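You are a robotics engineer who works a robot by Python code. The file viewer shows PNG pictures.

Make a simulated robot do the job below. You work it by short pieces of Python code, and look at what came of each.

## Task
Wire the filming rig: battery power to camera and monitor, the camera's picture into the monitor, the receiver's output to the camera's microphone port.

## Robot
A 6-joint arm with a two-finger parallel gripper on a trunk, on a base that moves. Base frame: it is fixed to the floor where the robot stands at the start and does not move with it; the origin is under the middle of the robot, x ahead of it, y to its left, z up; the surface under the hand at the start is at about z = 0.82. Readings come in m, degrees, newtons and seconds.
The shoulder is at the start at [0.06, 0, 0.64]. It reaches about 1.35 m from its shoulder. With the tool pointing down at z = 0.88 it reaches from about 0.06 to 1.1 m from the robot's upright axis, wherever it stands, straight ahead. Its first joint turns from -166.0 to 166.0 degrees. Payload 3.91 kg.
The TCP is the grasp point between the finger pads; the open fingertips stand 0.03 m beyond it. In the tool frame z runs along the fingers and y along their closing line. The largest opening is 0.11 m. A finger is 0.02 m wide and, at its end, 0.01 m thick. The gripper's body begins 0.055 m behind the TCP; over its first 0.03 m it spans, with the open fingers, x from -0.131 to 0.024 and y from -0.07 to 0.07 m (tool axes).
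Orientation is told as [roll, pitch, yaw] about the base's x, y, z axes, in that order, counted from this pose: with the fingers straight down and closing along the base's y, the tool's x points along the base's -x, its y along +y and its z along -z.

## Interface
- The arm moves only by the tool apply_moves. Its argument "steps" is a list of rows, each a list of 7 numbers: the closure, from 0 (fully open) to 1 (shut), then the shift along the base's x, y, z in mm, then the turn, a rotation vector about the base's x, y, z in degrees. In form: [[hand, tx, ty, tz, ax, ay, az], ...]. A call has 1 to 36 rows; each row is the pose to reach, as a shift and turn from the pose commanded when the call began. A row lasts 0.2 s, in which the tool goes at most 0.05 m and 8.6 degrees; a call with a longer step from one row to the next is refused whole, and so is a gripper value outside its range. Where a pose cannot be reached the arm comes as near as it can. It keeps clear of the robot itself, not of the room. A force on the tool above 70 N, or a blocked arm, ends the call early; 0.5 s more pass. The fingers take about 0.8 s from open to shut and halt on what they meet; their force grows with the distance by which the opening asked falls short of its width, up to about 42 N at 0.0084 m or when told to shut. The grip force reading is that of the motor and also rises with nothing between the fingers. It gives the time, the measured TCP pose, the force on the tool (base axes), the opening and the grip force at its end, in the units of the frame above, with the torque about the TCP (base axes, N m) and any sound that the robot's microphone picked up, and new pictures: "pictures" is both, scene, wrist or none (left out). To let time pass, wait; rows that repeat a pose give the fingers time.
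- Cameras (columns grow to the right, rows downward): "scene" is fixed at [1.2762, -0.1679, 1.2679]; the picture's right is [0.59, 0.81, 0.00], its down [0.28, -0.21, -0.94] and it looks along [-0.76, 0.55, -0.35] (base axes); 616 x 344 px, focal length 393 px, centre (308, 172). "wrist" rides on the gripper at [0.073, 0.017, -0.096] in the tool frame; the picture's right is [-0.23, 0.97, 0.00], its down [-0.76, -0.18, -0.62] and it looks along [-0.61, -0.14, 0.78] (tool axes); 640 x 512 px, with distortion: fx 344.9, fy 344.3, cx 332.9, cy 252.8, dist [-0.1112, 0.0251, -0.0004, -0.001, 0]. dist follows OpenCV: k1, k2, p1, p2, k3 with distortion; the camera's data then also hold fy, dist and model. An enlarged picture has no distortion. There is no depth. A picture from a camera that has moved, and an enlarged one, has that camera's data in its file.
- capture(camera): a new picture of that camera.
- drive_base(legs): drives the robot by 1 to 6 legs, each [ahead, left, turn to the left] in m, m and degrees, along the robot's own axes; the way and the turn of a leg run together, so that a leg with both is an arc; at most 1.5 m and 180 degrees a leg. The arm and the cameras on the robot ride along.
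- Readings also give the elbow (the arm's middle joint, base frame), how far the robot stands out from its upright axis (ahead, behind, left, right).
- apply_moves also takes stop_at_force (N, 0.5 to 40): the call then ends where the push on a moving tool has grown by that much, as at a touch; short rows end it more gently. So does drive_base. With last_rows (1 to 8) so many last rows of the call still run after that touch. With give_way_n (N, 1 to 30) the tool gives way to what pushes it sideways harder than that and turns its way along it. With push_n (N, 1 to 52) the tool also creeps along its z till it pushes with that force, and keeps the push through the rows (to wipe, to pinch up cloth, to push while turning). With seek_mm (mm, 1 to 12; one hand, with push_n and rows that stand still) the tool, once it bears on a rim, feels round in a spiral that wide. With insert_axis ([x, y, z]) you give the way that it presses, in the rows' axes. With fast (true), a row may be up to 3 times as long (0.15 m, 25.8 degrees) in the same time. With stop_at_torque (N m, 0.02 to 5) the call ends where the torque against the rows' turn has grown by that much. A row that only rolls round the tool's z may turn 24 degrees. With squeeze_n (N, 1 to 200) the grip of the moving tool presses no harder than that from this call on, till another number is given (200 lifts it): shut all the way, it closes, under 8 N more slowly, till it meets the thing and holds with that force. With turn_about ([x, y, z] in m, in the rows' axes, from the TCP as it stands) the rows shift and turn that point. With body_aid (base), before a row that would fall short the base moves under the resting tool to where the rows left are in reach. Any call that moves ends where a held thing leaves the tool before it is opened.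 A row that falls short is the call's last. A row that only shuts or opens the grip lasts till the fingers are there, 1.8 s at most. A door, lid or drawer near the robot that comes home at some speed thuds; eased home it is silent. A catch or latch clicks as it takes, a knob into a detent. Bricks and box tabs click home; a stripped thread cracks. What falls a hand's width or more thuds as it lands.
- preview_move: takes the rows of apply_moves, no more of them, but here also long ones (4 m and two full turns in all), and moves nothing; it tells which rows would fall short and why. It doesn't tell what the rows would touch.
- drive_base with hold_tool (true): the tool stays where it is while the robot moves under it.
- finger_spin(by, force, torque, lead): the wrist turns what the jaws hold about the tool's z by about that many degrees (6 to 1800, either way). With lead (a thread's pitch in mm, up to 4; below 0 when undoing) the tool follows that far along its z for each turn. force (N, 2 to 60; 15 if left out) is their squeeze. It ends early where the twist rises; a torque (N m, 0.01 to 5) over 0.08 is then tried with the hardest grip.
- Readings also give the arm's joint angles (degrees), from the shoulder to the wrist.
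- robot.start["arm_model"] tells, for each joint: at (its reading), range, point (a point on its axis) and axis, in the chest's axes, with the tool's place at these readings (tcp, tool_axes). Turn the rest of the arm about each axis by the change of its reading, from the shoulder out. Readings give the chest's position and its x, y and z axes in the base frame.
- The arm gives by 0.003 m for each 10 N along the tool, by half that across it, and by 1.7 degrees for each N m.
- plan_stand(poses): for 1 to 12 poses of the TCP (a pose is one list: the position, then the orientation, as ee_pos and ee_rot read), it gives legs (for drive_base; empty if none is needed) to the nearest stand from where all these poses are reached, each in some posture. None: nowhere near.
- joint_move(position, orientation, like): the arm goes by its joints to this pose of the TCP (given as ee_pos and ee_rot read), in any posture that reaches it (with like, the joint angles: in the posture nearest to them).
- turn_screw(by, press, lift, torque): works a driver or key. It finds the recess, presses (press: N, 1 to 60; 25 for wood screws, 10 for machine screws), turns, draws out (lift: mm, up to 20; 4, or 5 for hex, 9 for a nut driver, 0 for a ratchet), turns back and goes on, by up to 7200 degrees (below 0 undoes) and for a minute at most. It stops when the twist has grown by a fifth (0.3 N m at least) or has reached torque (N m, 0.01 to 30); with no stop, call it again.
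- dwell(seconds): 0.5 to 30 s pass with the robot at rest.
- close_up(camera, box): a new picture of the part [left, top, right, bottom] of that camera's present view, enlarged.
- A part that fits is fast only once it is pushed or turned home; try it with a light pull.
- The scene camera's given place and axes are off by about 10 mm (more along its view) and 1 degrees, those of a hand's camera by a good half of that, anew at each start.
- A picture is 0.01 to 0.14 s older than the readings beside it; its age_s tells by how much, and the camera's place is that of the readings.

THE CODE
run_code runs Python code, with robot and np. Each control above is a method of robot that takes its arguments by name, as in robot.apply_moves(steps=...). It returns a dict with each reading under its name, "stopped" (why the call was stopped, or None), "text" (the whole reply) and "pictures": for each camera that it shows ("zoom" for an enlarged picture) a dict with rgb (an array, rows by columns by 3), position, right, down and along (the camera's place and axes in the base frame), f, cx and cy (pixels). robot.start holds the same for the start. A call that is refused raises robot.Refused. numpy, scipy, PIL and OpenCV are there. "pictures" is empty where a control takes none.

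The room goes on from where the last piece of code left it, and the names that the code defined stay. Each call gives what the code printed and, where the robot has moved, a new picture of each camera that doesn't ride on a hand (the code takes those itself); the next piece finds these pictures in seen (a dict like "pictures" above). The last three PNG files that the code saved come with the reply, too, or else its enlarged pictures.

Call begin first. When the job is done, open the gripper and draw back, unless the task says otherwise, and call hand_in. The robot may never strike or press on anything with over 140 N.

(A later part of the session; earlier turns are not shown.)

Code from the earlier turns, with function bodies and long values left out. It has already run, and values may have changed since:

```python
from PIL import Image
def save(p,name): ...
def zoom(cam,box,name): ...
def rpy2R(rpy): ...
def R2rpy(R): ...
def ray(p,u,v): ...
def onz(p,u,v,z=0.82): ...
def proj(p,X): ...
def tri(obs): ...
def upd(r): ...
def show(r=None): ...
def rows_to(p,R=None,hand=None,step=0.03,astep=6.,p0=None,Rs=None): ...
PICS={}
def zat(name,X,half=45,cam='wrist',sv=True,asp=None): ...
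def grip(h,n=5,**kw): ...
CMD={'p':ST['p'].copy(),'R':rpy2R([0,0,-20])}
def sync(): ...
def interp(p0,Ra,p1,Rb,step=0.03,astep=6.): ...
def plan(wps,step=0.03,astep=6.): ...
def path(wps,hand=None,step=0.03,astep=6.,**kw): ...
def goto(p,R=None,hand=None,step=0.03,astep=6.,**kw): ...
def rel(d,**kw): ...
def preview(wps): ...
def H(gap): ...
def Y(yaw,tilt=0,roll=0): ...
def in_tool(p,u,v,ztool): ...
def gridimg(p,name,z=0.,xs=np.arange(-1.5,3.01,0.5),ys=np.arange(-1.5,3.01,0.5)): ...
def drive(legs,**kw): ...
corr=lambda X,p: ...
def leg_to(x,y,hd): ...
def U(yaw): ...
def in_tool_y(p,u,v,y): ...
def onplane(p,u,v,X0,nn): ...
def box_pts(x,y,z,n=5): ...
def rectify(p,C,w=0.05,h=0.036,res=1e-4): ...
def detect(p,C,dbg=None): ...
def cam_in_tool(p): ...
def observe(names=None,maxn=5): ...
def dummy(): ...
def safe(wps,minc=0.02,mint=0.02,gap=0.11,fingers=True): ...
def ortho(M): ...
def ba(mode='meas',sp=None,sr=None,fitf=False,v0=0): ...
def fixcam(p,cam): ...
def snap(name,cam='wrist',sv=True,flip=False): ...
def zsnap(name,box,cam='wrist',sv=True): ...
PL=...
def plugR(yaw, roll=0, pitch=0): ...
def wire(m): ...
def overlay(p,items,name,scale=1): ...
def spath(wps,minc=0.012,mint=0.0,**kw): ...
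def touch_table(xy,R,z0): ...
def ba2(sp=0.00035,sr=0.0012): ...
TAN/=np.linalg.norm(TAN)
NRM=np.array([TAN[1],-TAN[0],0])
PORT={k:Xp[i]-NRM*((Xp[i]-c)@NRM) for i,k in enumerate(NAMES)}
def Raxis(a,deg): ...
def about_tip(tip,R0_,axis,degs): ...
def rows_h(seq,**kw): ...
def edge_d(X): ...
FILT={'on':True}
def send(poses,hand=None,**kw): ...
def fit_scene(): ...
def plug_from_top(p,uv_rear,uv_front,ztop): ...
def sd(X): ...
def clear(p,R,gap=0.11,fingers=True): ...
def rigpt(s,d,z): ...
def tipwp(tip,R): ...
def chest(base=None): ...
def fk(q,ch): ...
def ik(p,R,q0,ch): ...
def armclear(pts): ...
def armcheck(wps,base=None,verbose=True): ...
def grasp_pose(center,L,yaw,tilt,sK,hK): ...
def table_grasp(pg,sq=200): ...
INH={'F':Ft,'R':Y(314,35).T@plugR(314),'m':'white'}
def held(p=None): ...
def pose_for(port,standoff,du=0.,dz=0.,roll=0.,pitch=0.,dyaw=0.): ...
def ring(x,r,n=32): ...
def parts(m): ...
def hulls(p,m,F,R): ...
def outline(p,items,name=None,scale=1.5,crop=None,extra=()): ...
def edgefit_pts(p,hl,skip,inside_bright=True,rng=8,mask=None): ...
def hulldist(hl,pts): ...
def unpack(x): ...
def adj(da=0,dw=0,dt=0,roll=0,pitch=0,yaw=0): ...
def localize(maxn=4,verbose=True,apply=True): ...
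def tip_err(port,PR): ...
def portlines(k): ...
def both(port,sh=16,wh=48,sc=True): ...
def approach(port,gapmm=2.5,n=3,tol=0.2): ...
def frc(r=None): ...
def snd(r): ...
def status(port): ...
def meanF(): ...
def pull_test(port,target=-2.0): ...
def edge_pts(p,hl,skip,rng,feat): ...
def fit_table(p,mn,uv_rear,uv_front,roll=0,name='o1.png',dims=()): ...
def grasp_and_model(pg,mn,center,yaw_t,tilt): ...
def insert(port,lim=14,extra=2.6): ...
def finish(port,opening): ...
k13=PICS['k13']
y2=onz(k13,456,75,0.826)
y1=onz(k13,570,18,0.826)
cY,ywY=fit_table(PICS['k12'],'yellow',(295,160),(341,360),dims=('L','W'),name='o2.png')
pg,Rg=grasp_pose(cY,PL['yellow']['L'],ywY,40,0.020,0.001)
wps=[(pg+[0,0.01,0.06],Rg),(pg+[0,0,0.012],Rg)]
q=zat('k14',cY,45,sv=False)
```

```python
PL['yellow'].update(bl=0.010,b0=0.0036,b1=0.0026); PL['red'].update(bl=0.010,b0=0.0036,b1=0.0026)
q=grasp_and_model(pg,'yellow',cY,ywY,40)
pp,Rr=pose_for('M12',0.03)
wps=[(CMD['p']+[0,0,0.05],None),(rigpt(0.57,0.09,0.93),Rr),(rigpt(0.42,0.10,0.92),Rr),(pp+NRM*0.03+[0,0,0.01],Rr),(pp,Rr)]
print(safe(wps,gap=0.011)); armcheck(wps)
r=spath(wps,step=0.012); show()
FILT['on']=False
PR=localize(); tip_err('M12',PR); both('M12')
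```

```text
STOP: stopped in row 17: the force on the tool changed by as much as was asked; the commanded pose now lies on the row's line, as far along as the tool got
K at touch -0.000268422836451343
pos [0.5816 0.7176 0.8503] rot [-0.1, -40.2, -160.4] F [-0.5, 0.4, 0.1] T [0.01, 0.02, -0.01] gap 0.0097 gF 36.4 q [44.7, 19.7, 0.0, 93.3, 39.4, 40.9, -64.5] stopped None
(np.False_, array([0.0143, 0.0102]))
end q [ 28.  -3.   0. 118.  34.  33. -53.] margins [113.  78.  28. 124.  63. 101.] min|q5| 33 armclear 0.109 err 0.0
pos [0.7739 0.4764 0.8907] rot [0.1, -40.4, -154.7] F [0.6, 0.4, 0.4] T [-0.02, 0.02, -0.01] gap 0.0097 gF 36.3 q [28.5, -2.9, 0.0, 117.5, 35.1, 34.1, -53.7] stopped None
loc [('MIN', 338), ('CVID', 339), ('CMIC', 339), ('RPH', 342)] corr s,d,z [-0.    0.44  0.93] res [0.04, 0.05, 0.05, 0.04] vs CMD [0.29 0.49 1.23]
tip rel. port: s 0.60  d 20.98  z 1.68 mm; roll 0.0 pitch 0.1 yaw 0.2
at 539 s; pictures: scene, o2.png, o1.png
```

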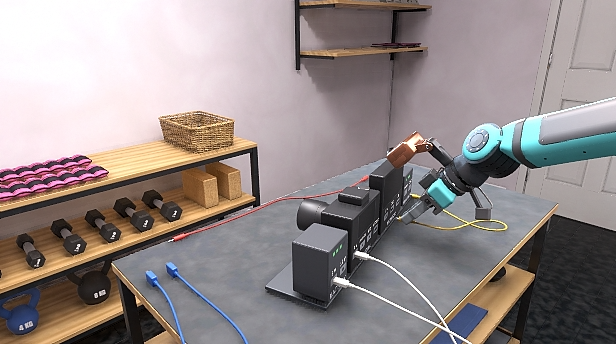

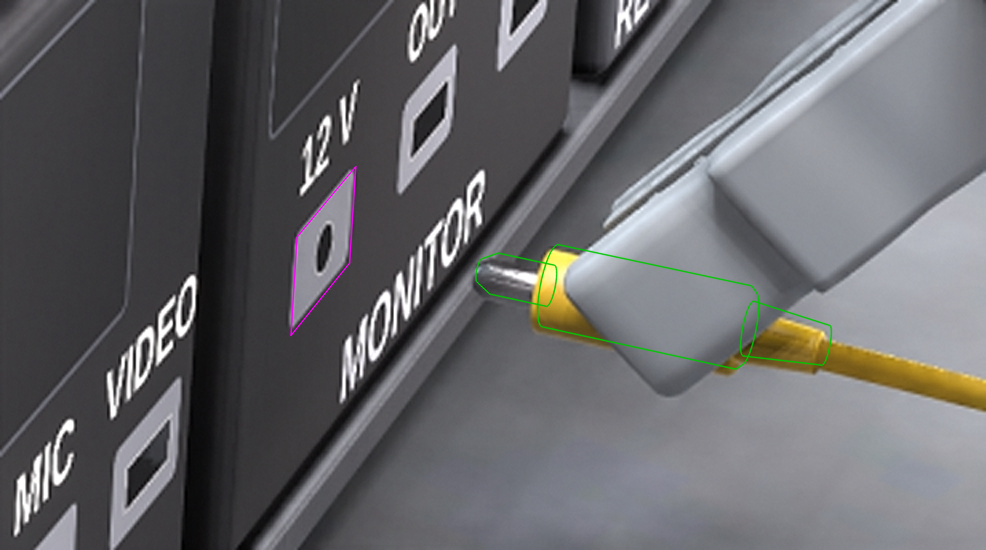

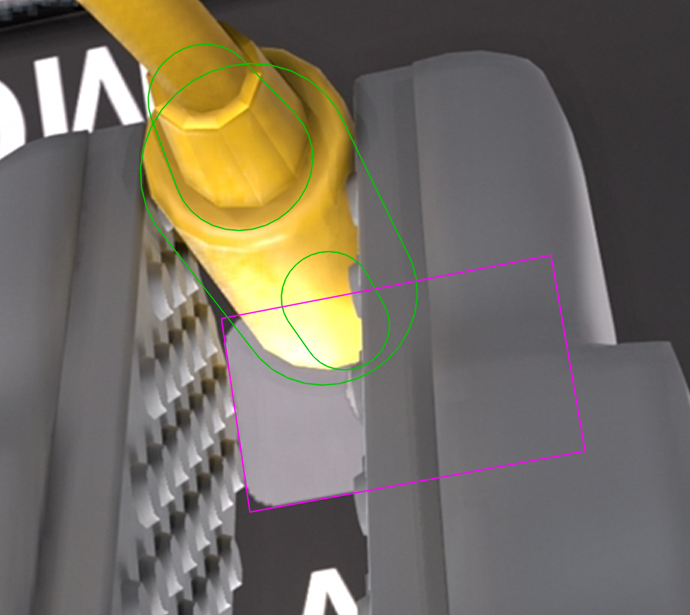

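```python
adj(da=0.6,dt=-1.3)
approach('M12',3.0); both('M12')
```

```text
tip rel. port: s -0.26  d 2.76  z -0.90 mm; roll 0.0 pitch 0.1 yaw 0.2
tip rel. port: s -0.05  d 3.07  z -0.37 mm; roll 0.0 pitch 0.1 yaw 0.2
tip rel. port: s 0.00  d 2.66  z 0.14 mm; roll 0.1 pitch 0.0 yaw -0.3
at 541 s; pictures: scene, o2.png, o1.png
```

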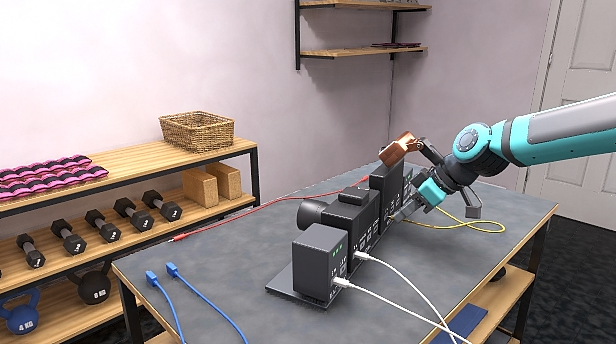

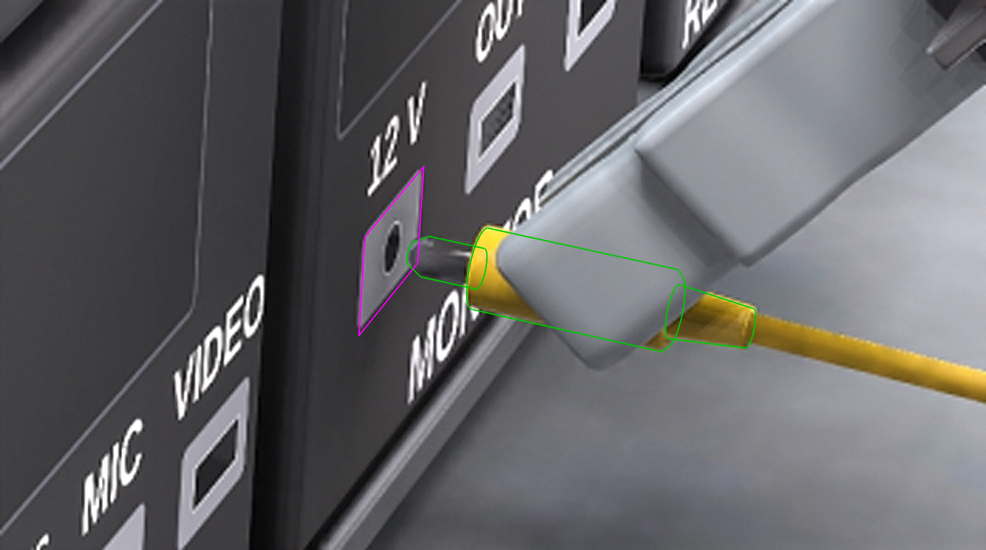

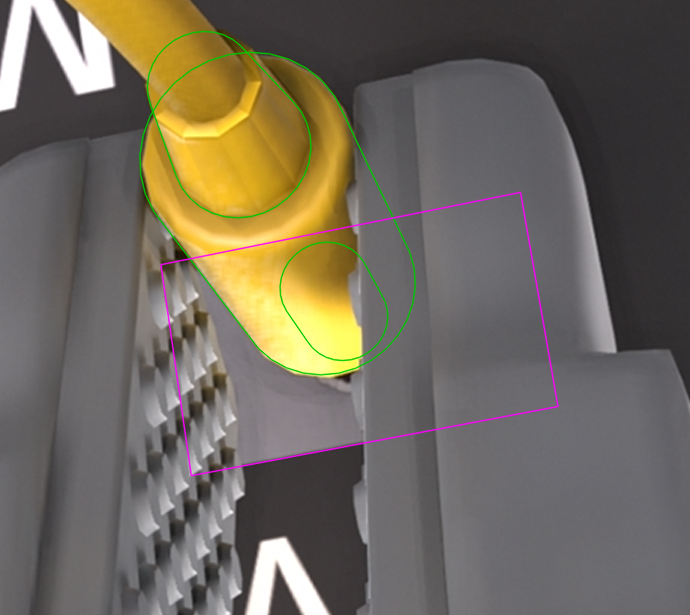

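```python
adj(dt=0.15)
T=insert('M12')
zat('k15',PORT['M12']+NRM*0.012,16,'scene')
```

```text
F s -0.0 d 0.1 z -0.2 gap 0.0097
tip rel. port: s -0.00  d 2.65  z 0.29 mm; roll 0.1 pitch 0.0 yaw -0.3
SOUND ['heard: snap']
F s 0.5 d 10.1 z 1.6 gap 0.0097
tip rel. port: s -0.15  d -9.33  z 0.46 mm; roll 0.1 pitch -0.4 yaw -0.3
at 546 s; pictures: scene, k15.png
```

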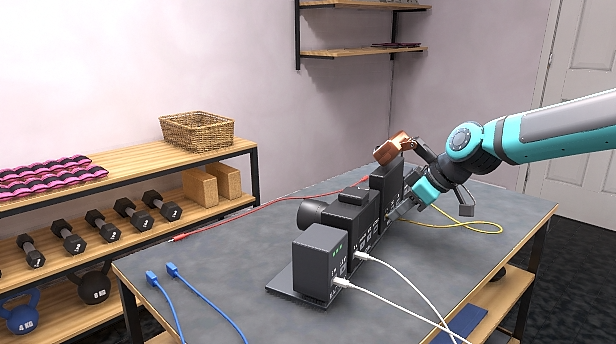

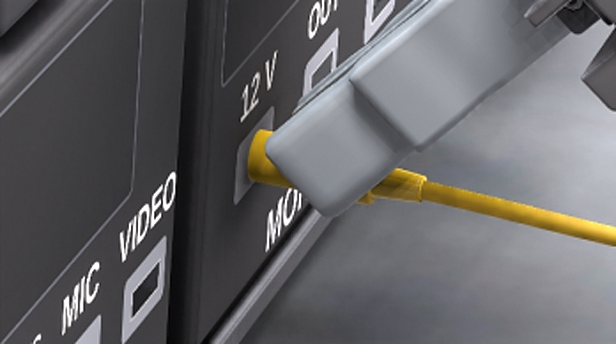

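```python
def pull_test(port,target=-1.5):
    f=meanF(); out=[]
    for i in range(7):
        stp=float(np.clip((f-1)*0.00021,0.0005,0.002))
        r=rel(NRM*stp,step=0.0006); snd(r); f=meanF(); out.append(round(float(f),1))
        if f<target+0.3: break
    print('pull',out); status(port)
finish('M12',0.02)
zat('k15',PORT['M12']+NRM*0.012,16,'scene')
wps=[(CMD['p']+NRM*0.02+[0,0,0.08],None),(rigpt(0.50,0.08,1.03),Y(200,5))]
print(safe(wps,gap=0.11)); armcheck(wps)
r=spath(wps[:1],step=0.02); r=spath(wps[1:],hand=H(0.11)); r=grip(0,2); show(); snap('k13')
```

```text
pull [0.9, 2.7, -2.2]
F s -0.4 d -2.2 z 1.4 gap 0.0097
tip rel. port: s -0.19  d -9.32  z 0.50 mm; roll 0.1 pitch 0.1 yaw -0.3
press 6.2
F s -0.9 d 6.2 z 1.1 gap 0.0097
tip rel. port: s -0.10  d -9.33  z 0.49 mm; roll 0.1 pitch -0.1 yaw -0.2
F s 0.0 d 0.2 z -0.5 0.0197
(np.True_, array([0.0285, 0.0772]))
end q [ 40.  15.   0.  77.   3.  84. -36.] margins [124.  77.  34. 134.  31. 125.] min|q5| 38 armclear 0.17 err 0.0
pos [0.6951 0.6899 1.0305] rot [-0.2, -4.7, -159.6] F [0.8, -0.2, 0.5] T [0.02, -0.01, -0.01] gap 0.1098 gF 0.1 q [39.9, 14.4, 0.0, 76.8, 2.6, 84.6, -36.2] stopped None
at 560 s; pictures: scene, k15.png, k13.png
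```

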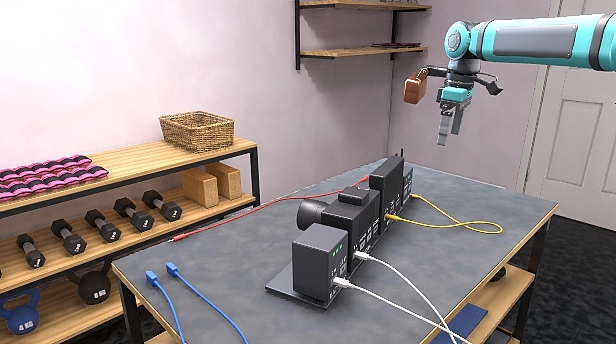

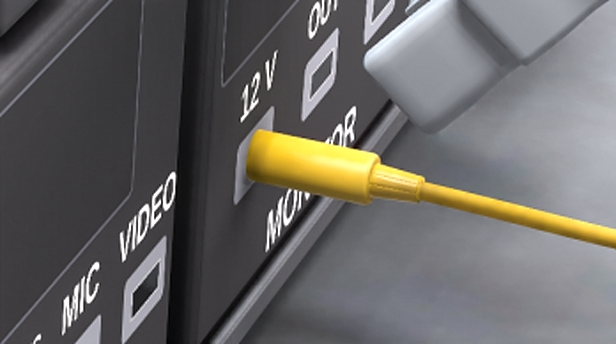

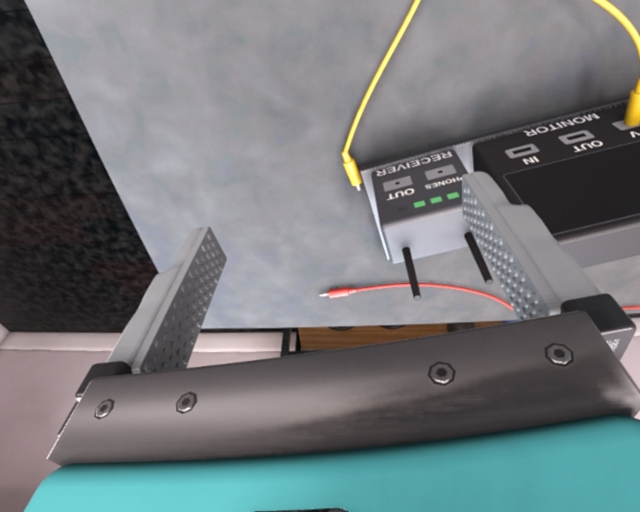

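```python
k13=PICS['k13']
pts=np.array([onz(k13,*uv,0.822) for uv in [(346,148),(357,112),(372,78),(392,42),(416,3)]]); print(pts,[sd(p) for p in pts])
g=0.5*(pts[1]+pts[2]); d=pts[1]-pts[2]; yw=np.degrees(np.arctan2(d[1],d[0]))%360; print(g,yw)
def pinch(g,yw,gap=0.025,sq=15):
    wps=[([g[0],g[1],CMD['p'][2]],Y(yw)),([g[0],g[1],0.858],Y(yw))]
    print(safe(wps,gap=gap)); armcheck(wps)
    spath(wps[:1],hand=H(gap)); spath(wps[1:],step=0.02)
    r=goto([g[0],g[1],0.846],step=0.0015,stop_at_force=2.5); r=rel([0,0,0.0008]); r=grip(1.0,6,squeeze_n=sq); show()
pinch(g,yw)
snap('k12')
r=spath([(CMD['p']+NRM*0.04+TAN*0.03+[0,0,0.015],None),(CMD['p']+NRM*0.08+TAN*0.03+[0,0,0.08],None)],step=0.008)
zsnap('k14',[370,130,540,250],'scene')
```

```text
[[0.6424 0.6702 0.822 ]
 [0.6774 0.6657 0.822 ]
 [0.7074 0.6581 0.822 ]
 [0.7365 0.6478 0.822 ]
 [0.7654 0.636  0.822 ]] [array([0.504 , 0.0249, 0.822 ]), array([0.4851, 0.0546, 0.822 ]), array([0.4655, 0.0785, 0.822 ]), array([0.4437, 0.1005, 0.822 ]), array([0.4208, 0.1216, 0.822 ])]
[0.6924 0.6619 0.822 ] 165.88151998315013
(np.False_, array([0.0037, 0.008 ]))
end q [37. 17.  0. 91. -0. 72.  1.] margins [125.  99.  56. 162.  26. 144.] min|q5| 72 armclear 0.058 err 0.0
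Traceback (most recent call last):
  File "code88", line 10, in <module>
    pinch(g,yw)
    ~~~~~^^^^^^
  File "code88", line 8, in pinch
    spath(wps[:1],hand=H(gap)); spath(wps[1:],step=0.02)
                                ~~~~~^^^^^^^^^^^^^^^^^^^
  File "code32", line 5, in spath
    if not ok: raise RuntimeError(f'unsafe {cl}')
               ^^^^^^^^^^^^^^^^^^^^^^^^^^^^^^^^^^
RuntimeError: unsafe [0.0037 0.008 ]
at 561 s; pictures: scene
```

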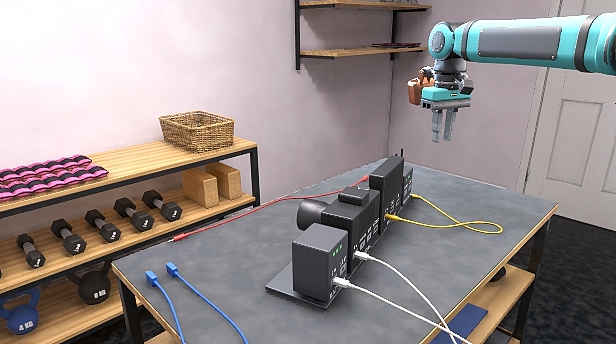

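```python
g=pts[3]; d=pts[2]-pts[4]; yw=np.degrees(np.arctan2(d[1],d[0]))%360; print(g,yw)
pinch(g,yw)
snap('k12')
r=spath([(CMD['p']+NRM*0.04+TAN*0.03+[0,0,0.02],None),(CMD['p']+NRM*0.06+TAN*0.05+[0,0,0.10],None)],step=0.008)
zsnap('k14',[370,130,540,250],'scene')
```

```text
[0.7365 0.6478 0.822 ] 159.12041245046157
(np.False_, array([0.0054, 0.008 ]))
end q [37. 13.  0. 97. -0. 70.  8.] margins [127.  95.  50. 164.  27. 164.] min|q5| 70 armclear 0.083 err 0.0
Traceback (most recent call last):
  File "code89", line 3, in <module>
    pinch(g,yw)
    ~~~~~^^^^^^
  File "code88", line 8, in pinch
    spath(wps[:1],hand=H(gap)); spath(wps[1:],step=0.02)
                                ~~~~~^^^^^^^^^^^^^^^^^^^
  File "code32", line 5, in spath
    if not ok: raise RuntimeError(f'unsafe {cl}')
               ^^^^^^^^^^^^^^^^^^^^^^^^^^^^^^^^^^
RuntimeError: unsafe [0.0054 0.008 ]
at 563 s; pictures: scene
```

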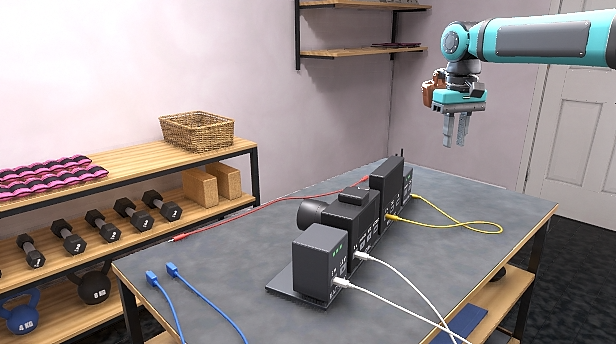

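```python
for yy,tl in ((150,0),(140,0),(159,12),(150,10)): print(yy,tl,clear(np.array([g[0],g[1],0.85]),Y(yy,tl),0.025))
pinch(g,138)
snap('k12')
r=spath([(CMD['p']+NRM*0.04+TAN*0.03+[0,0,0.02],None),(CMD['p']+NRM*0.06+TAN*0.05+[0,0,0.10],None)],step=0.008)
zsnap('k14',[370,130,540,250],'scene')
```

```text
150 0 (np.float64(0.021), np.float64(0.0))
140 0 (np.float64(0.0269), np.float64(0.0))
159 12 (np.float64(0.0084), np.float64(-0.0014))
150 10 (np.float64(0.0211), np.float64(-0.0013))
(np.False_, array([0.0266, 0.008 ]))
end q [37. 13.  0. 97. -0. 70. 30.] margins [127.  95.  50. 164.  28. 142.] min|q5| 70 armclear 0.083 err 0.0
STOP: stopped in row 9: the force on the tool changed by as much as was asked; the commanded pose now lies on the row's line, as far along as the tool got
pos [0.7362 0.6479 0.851 ] rot [-0.4, 0.4, 138.3] F [-0.3, -0.4, 0.3] T [0.01, 0.01, 0.0] gap 0.0029 gF 17.4 q [36.8, 13.0, 0.0, 97.5, -0.1, 69.8, 29.1] stopped None
at 576 s; pictures: scene, k12.png, k14.png
```

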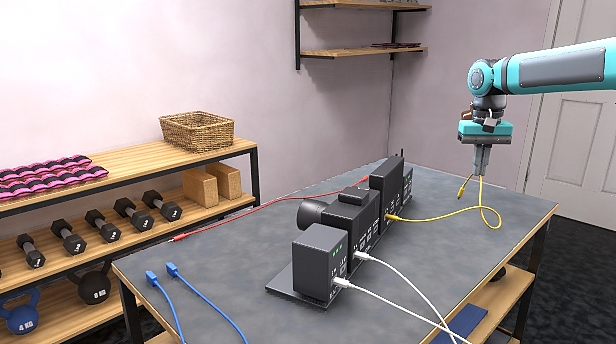

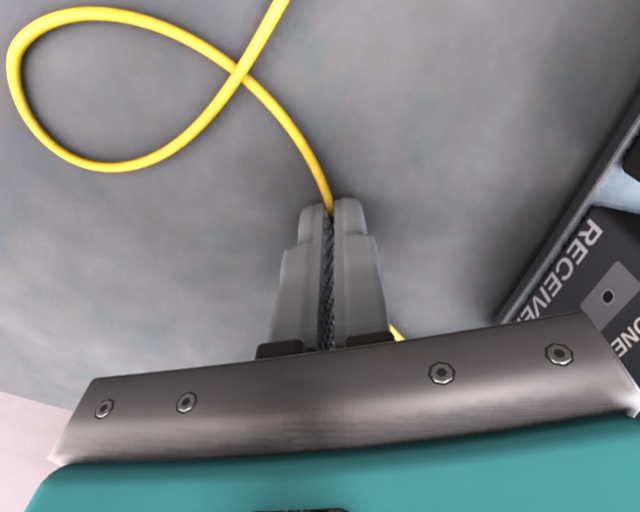

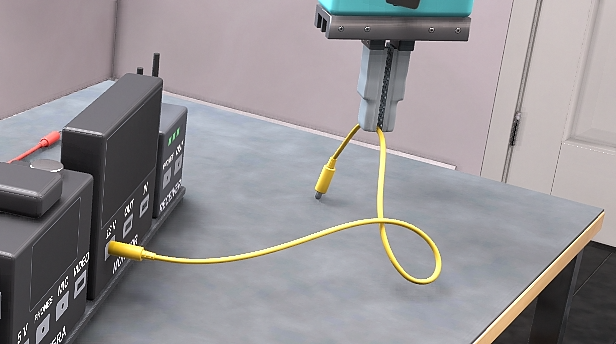

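```python
r=spath([([0.80,0.74,1.05],Y(138))],step=0.01); zsnap('k14',[370,60,560,250],'scene')
r=spath([([0.80,0.76,1.15],Y(138))],step=0.008); show(); zsnap('k15',[370,40,560,250],'scene')
```

```text
pos [0.8008 0.7614 1.1505] rot [-0.3, 0.3, 138.2] F [-0.4, -0.2, 0.1] T [0.01, -0.02, -0.03] gap 0.0029 gF 16.7 q [47.2, 10.1, 0.0, 69.7, -0.2, 100.4, 18.6] stopped None
at 582 s; pictures: scene, k14.png, k15.png
```

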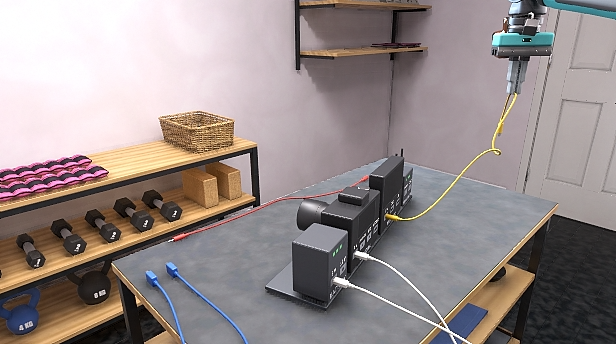

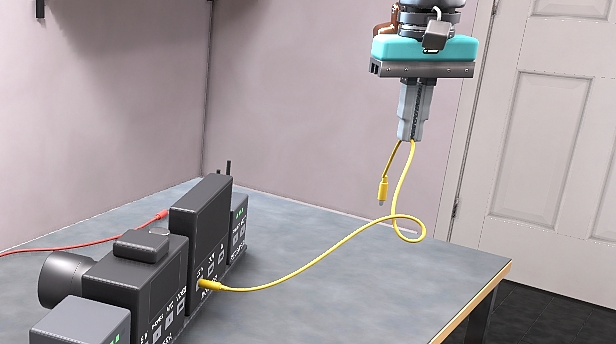

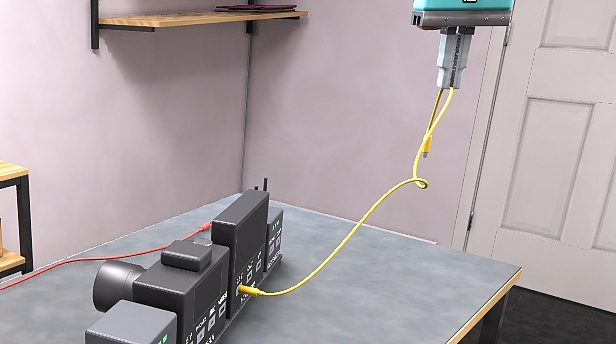

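```python
wps=[([0.80,0.74,1.11],Y(138)),([0.80,0.74,1.11],Y(70)),([0.80,0.74,1.11],Y(-8))]
armcheck(wps)
r=spath(wps,step=0.008,astep=5); show(); r=upd(robot.dwell(seconds=2)); zsnap('k15',[370,40,560,250],'scene')
```

```text
end q [ 45.   8.   0.  76.  -0.  95. 167.] margins [118.  92.  71. 164.  17.   5.] min|q5| 95 armclear 0.339 err 0.0
pos [0.8001 0.7401 1.1089] rot [0.1, 0.1, -7.8] F [0.1, -0.5, 0.1] T [0.02, 0.03, -0.02] gap 0.0029 gF 17.2 q [45.7, 8.1, 0.0, 76.5, 0.1, 95.0, 166.2] stopped None
at 594 s; pictures: scene, k15.png
```

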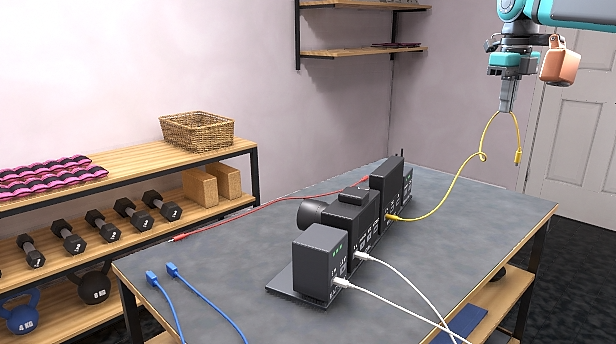

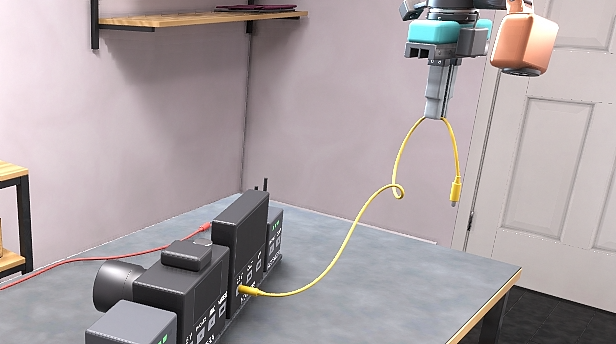

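```python
zsnap('k15',[455,135,510,180],'scene'); snap('k12')
```

```text
at 595 s; pictures: k15.png, k12.png
```

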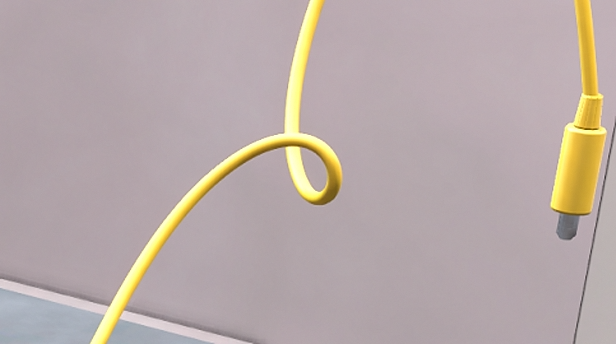

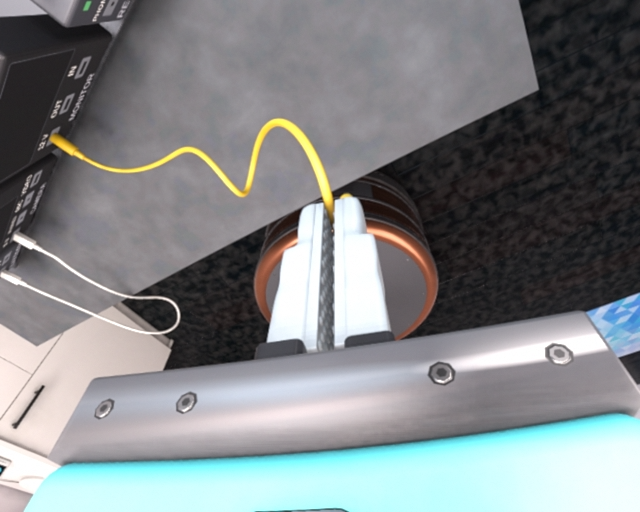

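```python
wps=[([0.76,0.78,1.09],Y(70)),([0.69,0.83,1.05],Y(150))]
armcheck(wps); r=spath(wps,step=0.008,astep=5); r=upd(robot.dwell(seconds=2))
wps=[([0.675,0.835,0.97],None),([0.71,0.82,0.90],None),([0.735,0.805,0.86],None)]
print(safe(wps,gap=0.02)); r=spath(wps,step=0.008); zsnap('k15',[370,130,560,250],'scene')
r=grip(H(0.025),5); r=upd(robot.dwell(seconds=1)); r=rel([0,0,0.06])
r=spath([([0.66,0.80,1.0],Y(170))],hand=H(0.06)); snap('k12')
```

```text
end q [49. 22.  0. 64. -0. 94.  6.] margins [115.  93.  62. 164.  20.  13.] min|q5| 94 armclear 0.289 err 0.0
(np.False_, array([0.1232, 0.01  ]))
at 615 s; pictures: scene, k15.png, k12.png
```

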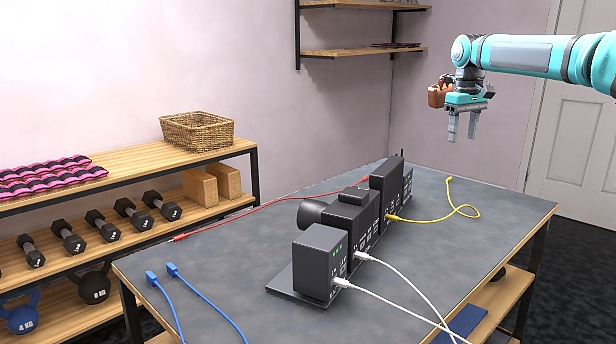

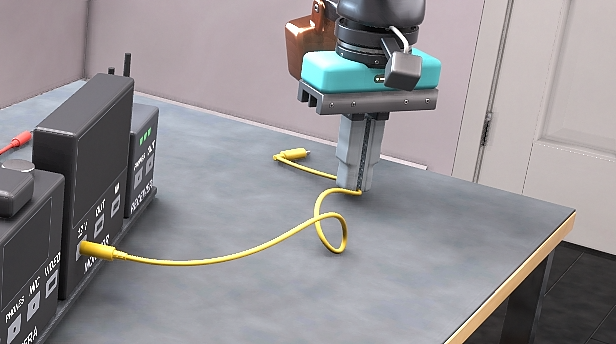

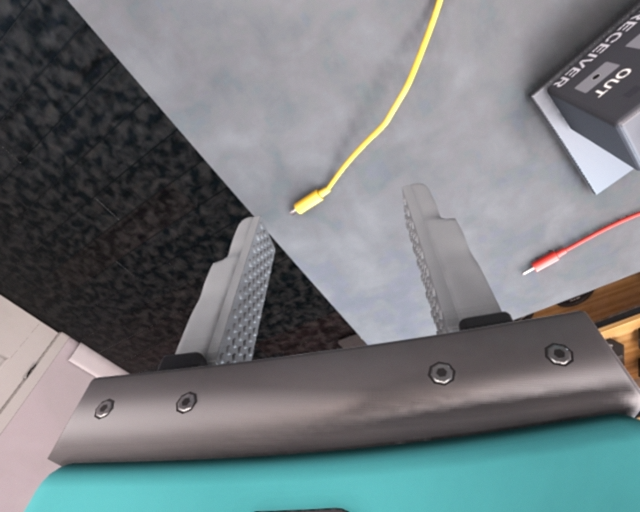

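```python
k12=PICS['k12']; a=onz(k12,322,195,0.825); b=onz(k12,296,209,0.825); yw=np.degrees(np.arctan2(*(b-a)[1::-1])); c=(a+b)/2; print(c,yw)
wps=[([c[0],c[1],0.91],Y(yw))]; print(safe(wps,gap=0.04)); armcheck(wps)
r=spath(wps,hand=H(0.04)); q=zat('k12',c,45,sv=False)
uv=proj(q,np.array([c-U(yw)*0.013,c+U(yw)*0.013]))
cY,ywY=fit_table(q,'yellow',uv[0],uv[1],name='o2.png')
```

```text
[0.602  0.8514 0.825 ] 98.1932420472843
(np.True_, array([0.1203, 0.06  ]))
end q [48. 31.  0. 64. -0. 85. 58.] margins [116.  87.  62. 164.  26. 114.] min|q5| 85 armclear 0.188 err 0.0
centre [0.6016 0.8514] yaw 102.9 rms 0.37 115 {}
at 618 s; pictures: scene, o2.png
```

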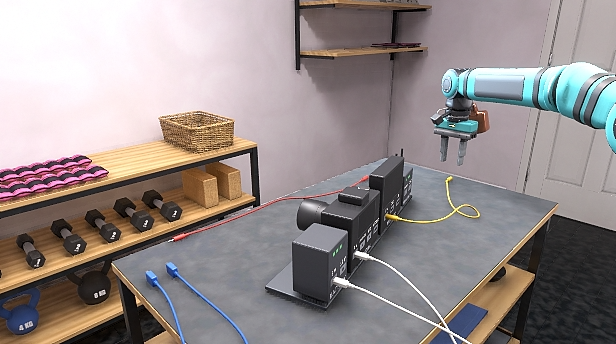

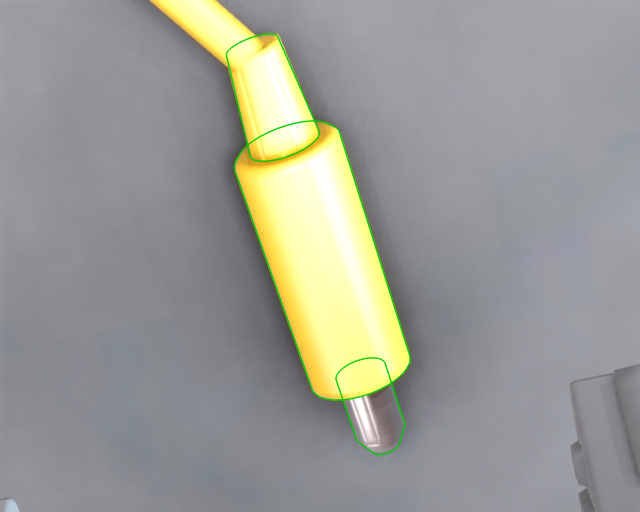

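```python
pg,Rg=grasp_pose(cY,PL['yellow']['L'],ywY,33,0.021,0.001)
wps=[(pg+U(ywY)*0.02+[0,0,0.05],Rg),(pg+[0,0,0.012],Rg)]
print(safe(wps,gap=0.028)); armcheck(wps)
r=spath(wps,hand=H(0.028),step=0.01,astep=4)
q=grasp_and_model(pg,'yellow',cY,ywY,33)
adj(dt=-0.8)
pp,Rr=pose_for('B12',0.03)
wps=[(CMD['p']+[0,0.0,0.06],None),([0.70,0.82,1.0],Y(130,30)),(rigpt(0.42,0.13,1.08),Y(175,33)),(rigpt(0.2,0.13,1.08),Rr),(rigpt(0.05,0.10,0.98),Rr),(pp+NRM*0.03+[0,0,0.03],Rr),(pp,Rr)]
print(safe(wps,gap=0.011)); armcheck(wps)
r=spath(wps[:4],step=0.012,astep=4); zsnap('k15',[330,80,560,300],'scene'); snap('k12')
```

```text
(np.False_, array([0.0403, 0.013 ]))
end q [ 40.  25.   0.  82. -34.  60.  75.] margins [118.  88.  65. 130.  35.  97.] min|q5| 60 armclear 0.056 err 0.0
STOP: stopped in row 16: the force on the tool changed by as much as was asked; the commanded pose now lies on the row's line, as far along as the tool got
K at touch -0.00019120312929477024
pos [0.6071 0.8353 0.8508] rot [-0.2, -33.0, 102.9] F [-0.3, 0.2, -0.1] T [0.0, -0.03, 0.0] gap 0.0097 gF 41.6 q [40.5, 25.1, 0.0, 83.3, -33.8, 59.0, 75.5] stopped None
(np.False_, array([0.0348, 0.0103]))
end q [  2.  -8.   0. 120.   2.  34.  -4.] margins [119.  70.  26. 131.  52.  98.] min|q5| 34 armclear 0.065 err 0.0
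at 641 s; pictures: scene, o1.png, k15.png, k12.png
```

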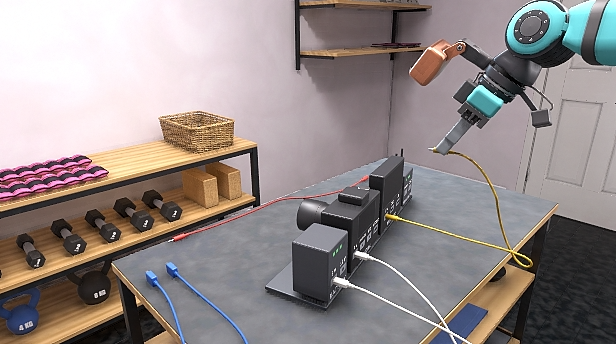

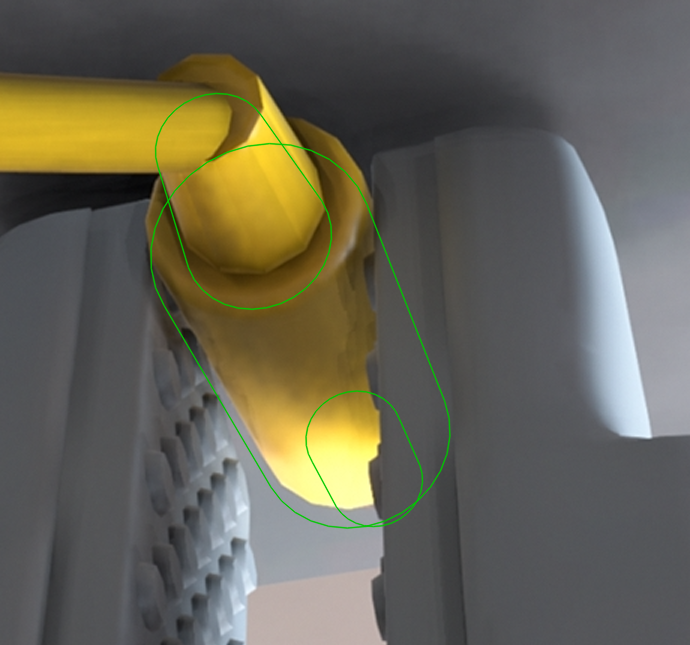

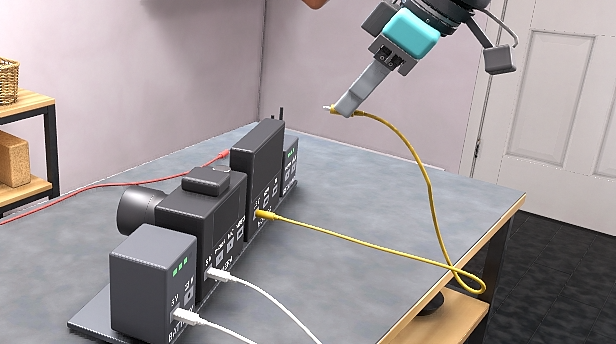

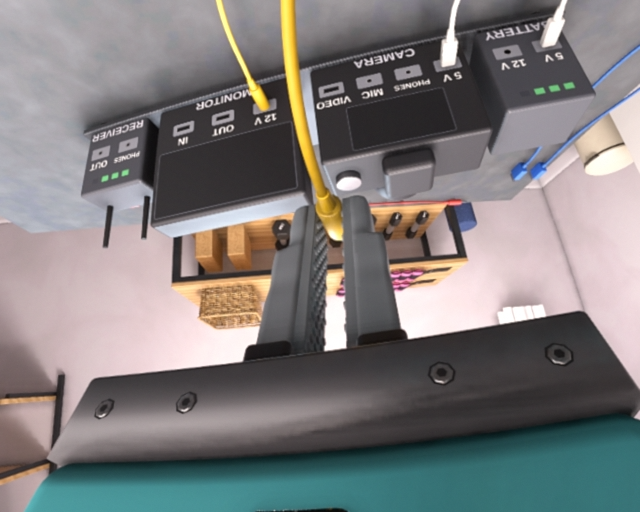

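```python
adj(dt=-0.7)
r=spath(wps[4:],step=0.01); show()
FILT['on']=False
PR=localize(); tip_err('B12',PR); both('B12')
```

```text
pos [0.8731 0.2617 0.892 ] rot [-0.3, -32.7, -154.7] F [0.1, -1.1, 0.0] T [0.01, 0.0, -0.02] gap 0.0097 gF 41.5 q [2.0, -7.8, 0.0, 120.4, 2.3, 34.6, -4.5] stopped None
loc [('CPH', 340), ('CMIC', 340), ('CVID', 341)] corr s,d,z [-0.23 -0.06 -0.06] res [0.02, 0.01, 0.02] vs CMD [ 0.17 -0.42  0.07]
tip rel. port: s -0.52  d 20.61  z -0.60 mm; roll -0.3 pitch -0.2 yaw -0.1
at 648 s; pictures: scene, o2.png, o1.png
```

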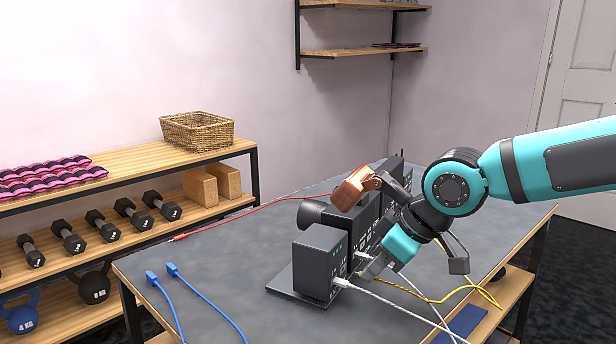

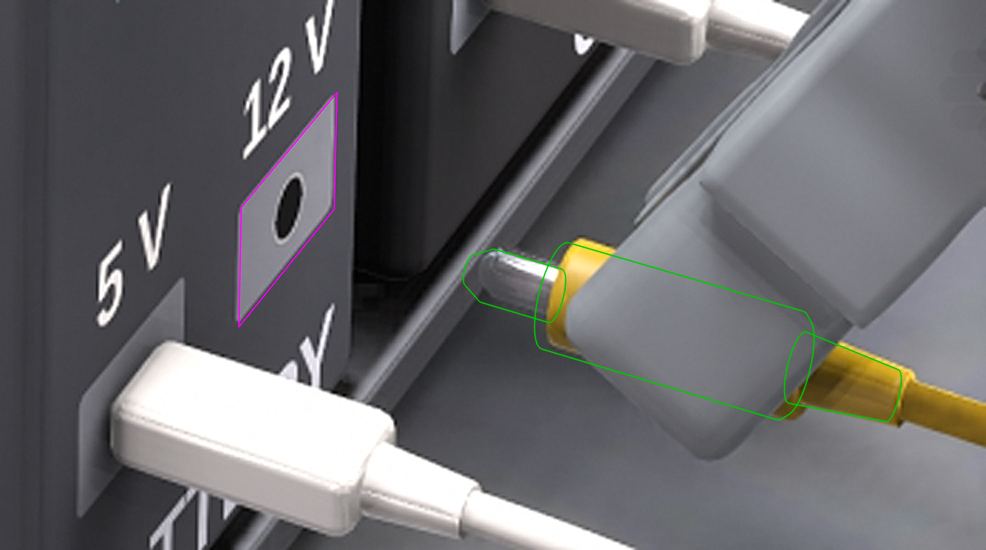

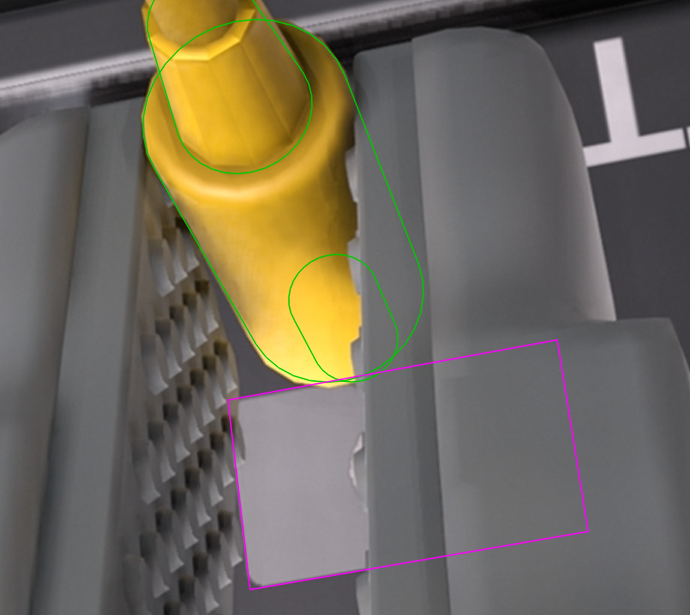

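```python
adj(da=-1.2,dt=1.0,pitch=1.2)
print('finger front corner behind body front (mm):',1000*(INH['F']-np.array([-0.01,0,0.03]))@INH['R'][:,0])
approach('B12',3.0); both('B12')
```

```text
finger front corner behind body front (mm): 3.504055669699659
tip rel. port: s -0.29  d 3.00  z -0.73 mm; roll -0.2 pitch 0.1 yaw 0.3
tip rel. port: s 0.37  d 3.04  z 0.63 mm; roll 0.3 pitch -0.1 yaw -0.1
tip rel. port: s -0.30  d 2.87  z 0.16 mm; roll -0.2 pitch 0.1 yaw -0.1
at 650 s; pictures: scene, o2.png, o1.png
```

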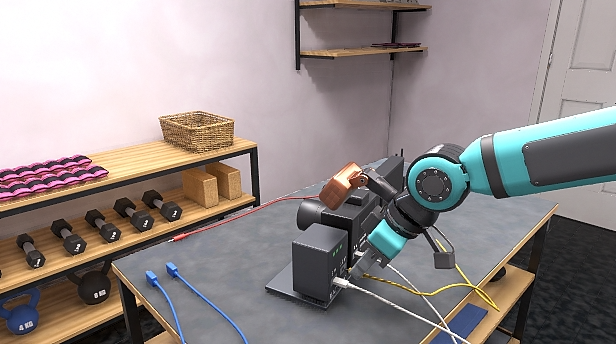

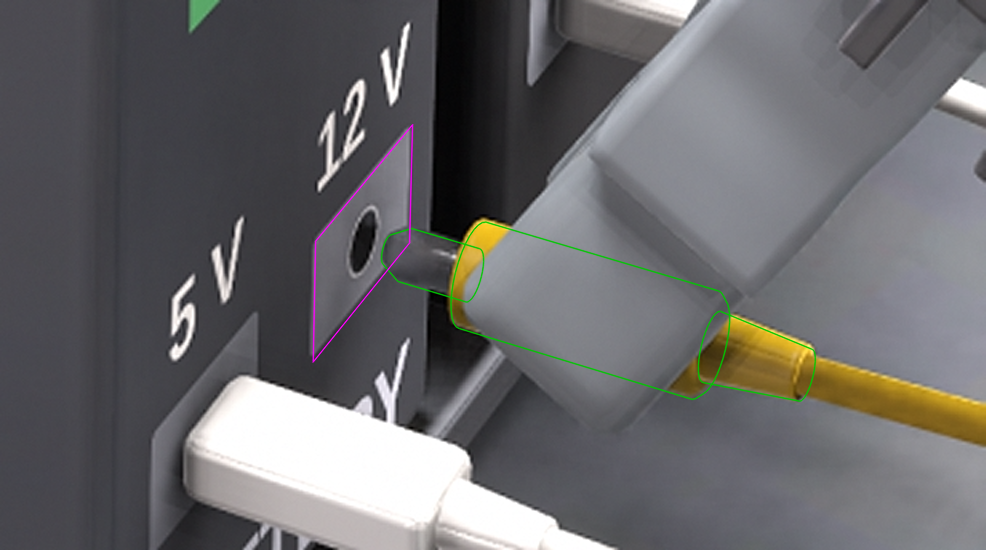

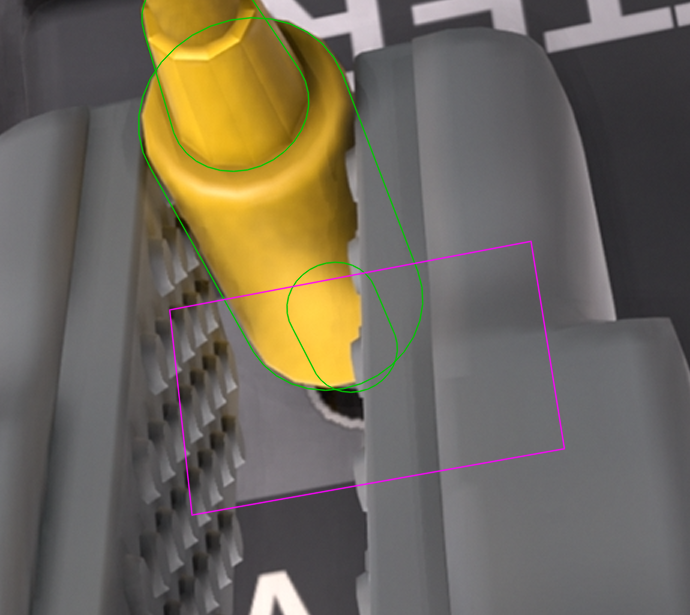

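```python
r=rel(TAN*0.0003-NRM*0.001)
T=insert('B12')
zat('k15',PORT['B12']+NRM*0.012,16,'scene')
```

```text
F s -0.2 d -0.2 z -0.6 gap 0.0097
tip rel. port: s -0.27  d 2.76  z 0.22 mm; roll -0.2 pitch 0.1 yaw -0.1
SOUND ['heard: snap']
F s -0.3 d 10.3 z -1.0 gap 0.0097
tip rel. port: s 0.10  d -9.54  z 0.13 mm; roll -0.1 pitch -0.5 yaw -0.1
at 655 s; pictures: scene, k15.png
```

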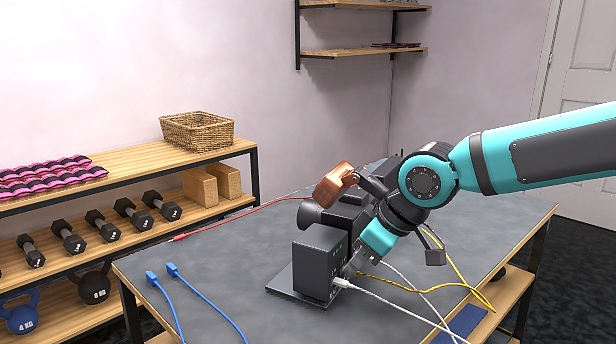

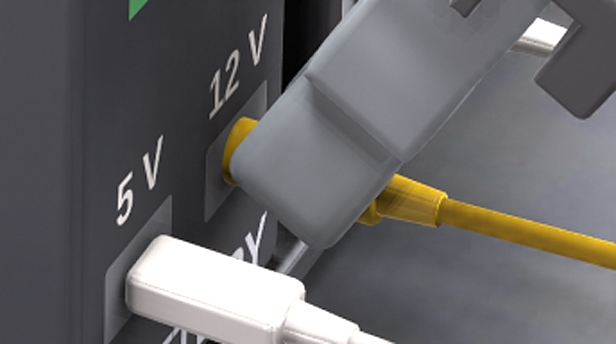

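```python
finish('B12',0.018)
zat('k15',PORT['B12']+NRM*0.012,16,'scene')
wps=[(CMD['p']+NRM*0.02+[0,0,0.1],None),([0.85,0.10,1.06],Y(200,5)),([0.62,-0.01,1.03],Y(188,0)),([0.605,-0.018,0.91],Y(188,0))]
print(safe(wps,gap=0.11)); armcheck(wps); armcheck(wps,(1.47,0.25,-165))
r=spath(wps[:2],step=0.02); snap('k12')
```

```text
pull [2.8, 3.7, 2.3, -1.8]
F s 1.4 d -1.8 z 1.2 gap 0.0097
tip rel. port: s 0.04  d -9.54  z 0.31 mm; roll -0.2 pitch 0.1 yaw -0.2
press 6.1
F s 0.8 d 6.1 z 0.0 gap 0.0097
tip rel. port: s 0.25  d -9.79  z 0.15 mm; roll -0.2 pitch -0.2 yaw -0.2
F s -0.0 d -0.1 z -0.3 0.0186
(np.True_, array([0.0225, 0.06  ]))
end q [-8. 41.  0. 48. -0. 91. 24.] margins [153.  74.  29. 162.   9. 148.] min|q5| 42 armclear 0.129 err 0.0
end q [-2. 26.  0. 73. -0. 81.  9.] margins [140.  70.  29. 142.  22. 128.] min|q5| 49 armclear 0.18 err 0.0
at 670 s; pictures: scene, k15.png, k12.png
```

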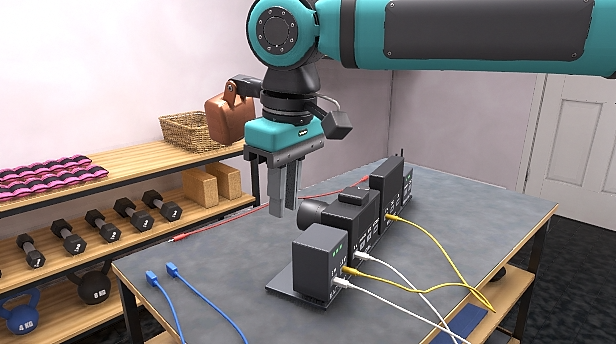

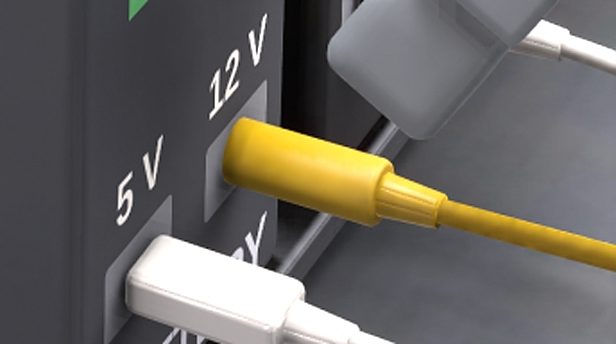

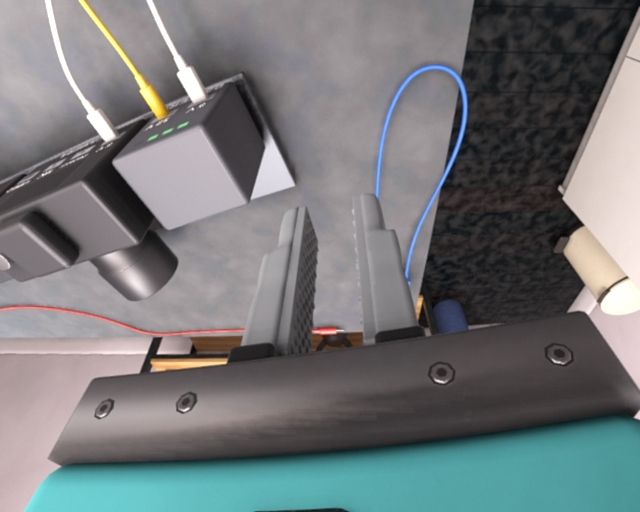

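```python
r=drive([leg_to(1.50,0.40,-160)],hold_tool=True)
wps=[([0.62,-0.01,1.0],Y(188,0)),([0.595,-0.018,0.90],Y(188,0))]
print(safe(wps,gap=0.11)); armcheck(wps)
r=spath(wps,hand=0.0); show()
q=zat('k12',[0.595,-0.018,0.83],62)
b1z=PICS['b1z']; Image.fromarray(np.hstack([b1z['rgb'][190:400,100:260],b1z['rgb'][115:325,425:585]])).resize((960,630),Image.BICUBIC).save('m.png')
```

```text
base [1.491, 0.3984, -159.9] None
(np.True_, array([0.0882, 0.05  ]))
end q [-5. 35.  0. 59. -0. 86. 17.] margins [159.  83.  50. 164.  20. 155.] min|q5| 85 armclear 0.151 err 0.0
pos [ 0.5967 -0.0182  0.9006] rot [-0.3, -0.1, -171.7] F [0.5, -0.3, 0.0] T [0.02, 0.02, -0.01] gap 0.1098 gF 0.1 q [-5.1, 34.5, 0.0, 59.4, -0.3, 85.7, 16.9] stopped None
at 676 s; pictures: scene, k12.png, m.png
```

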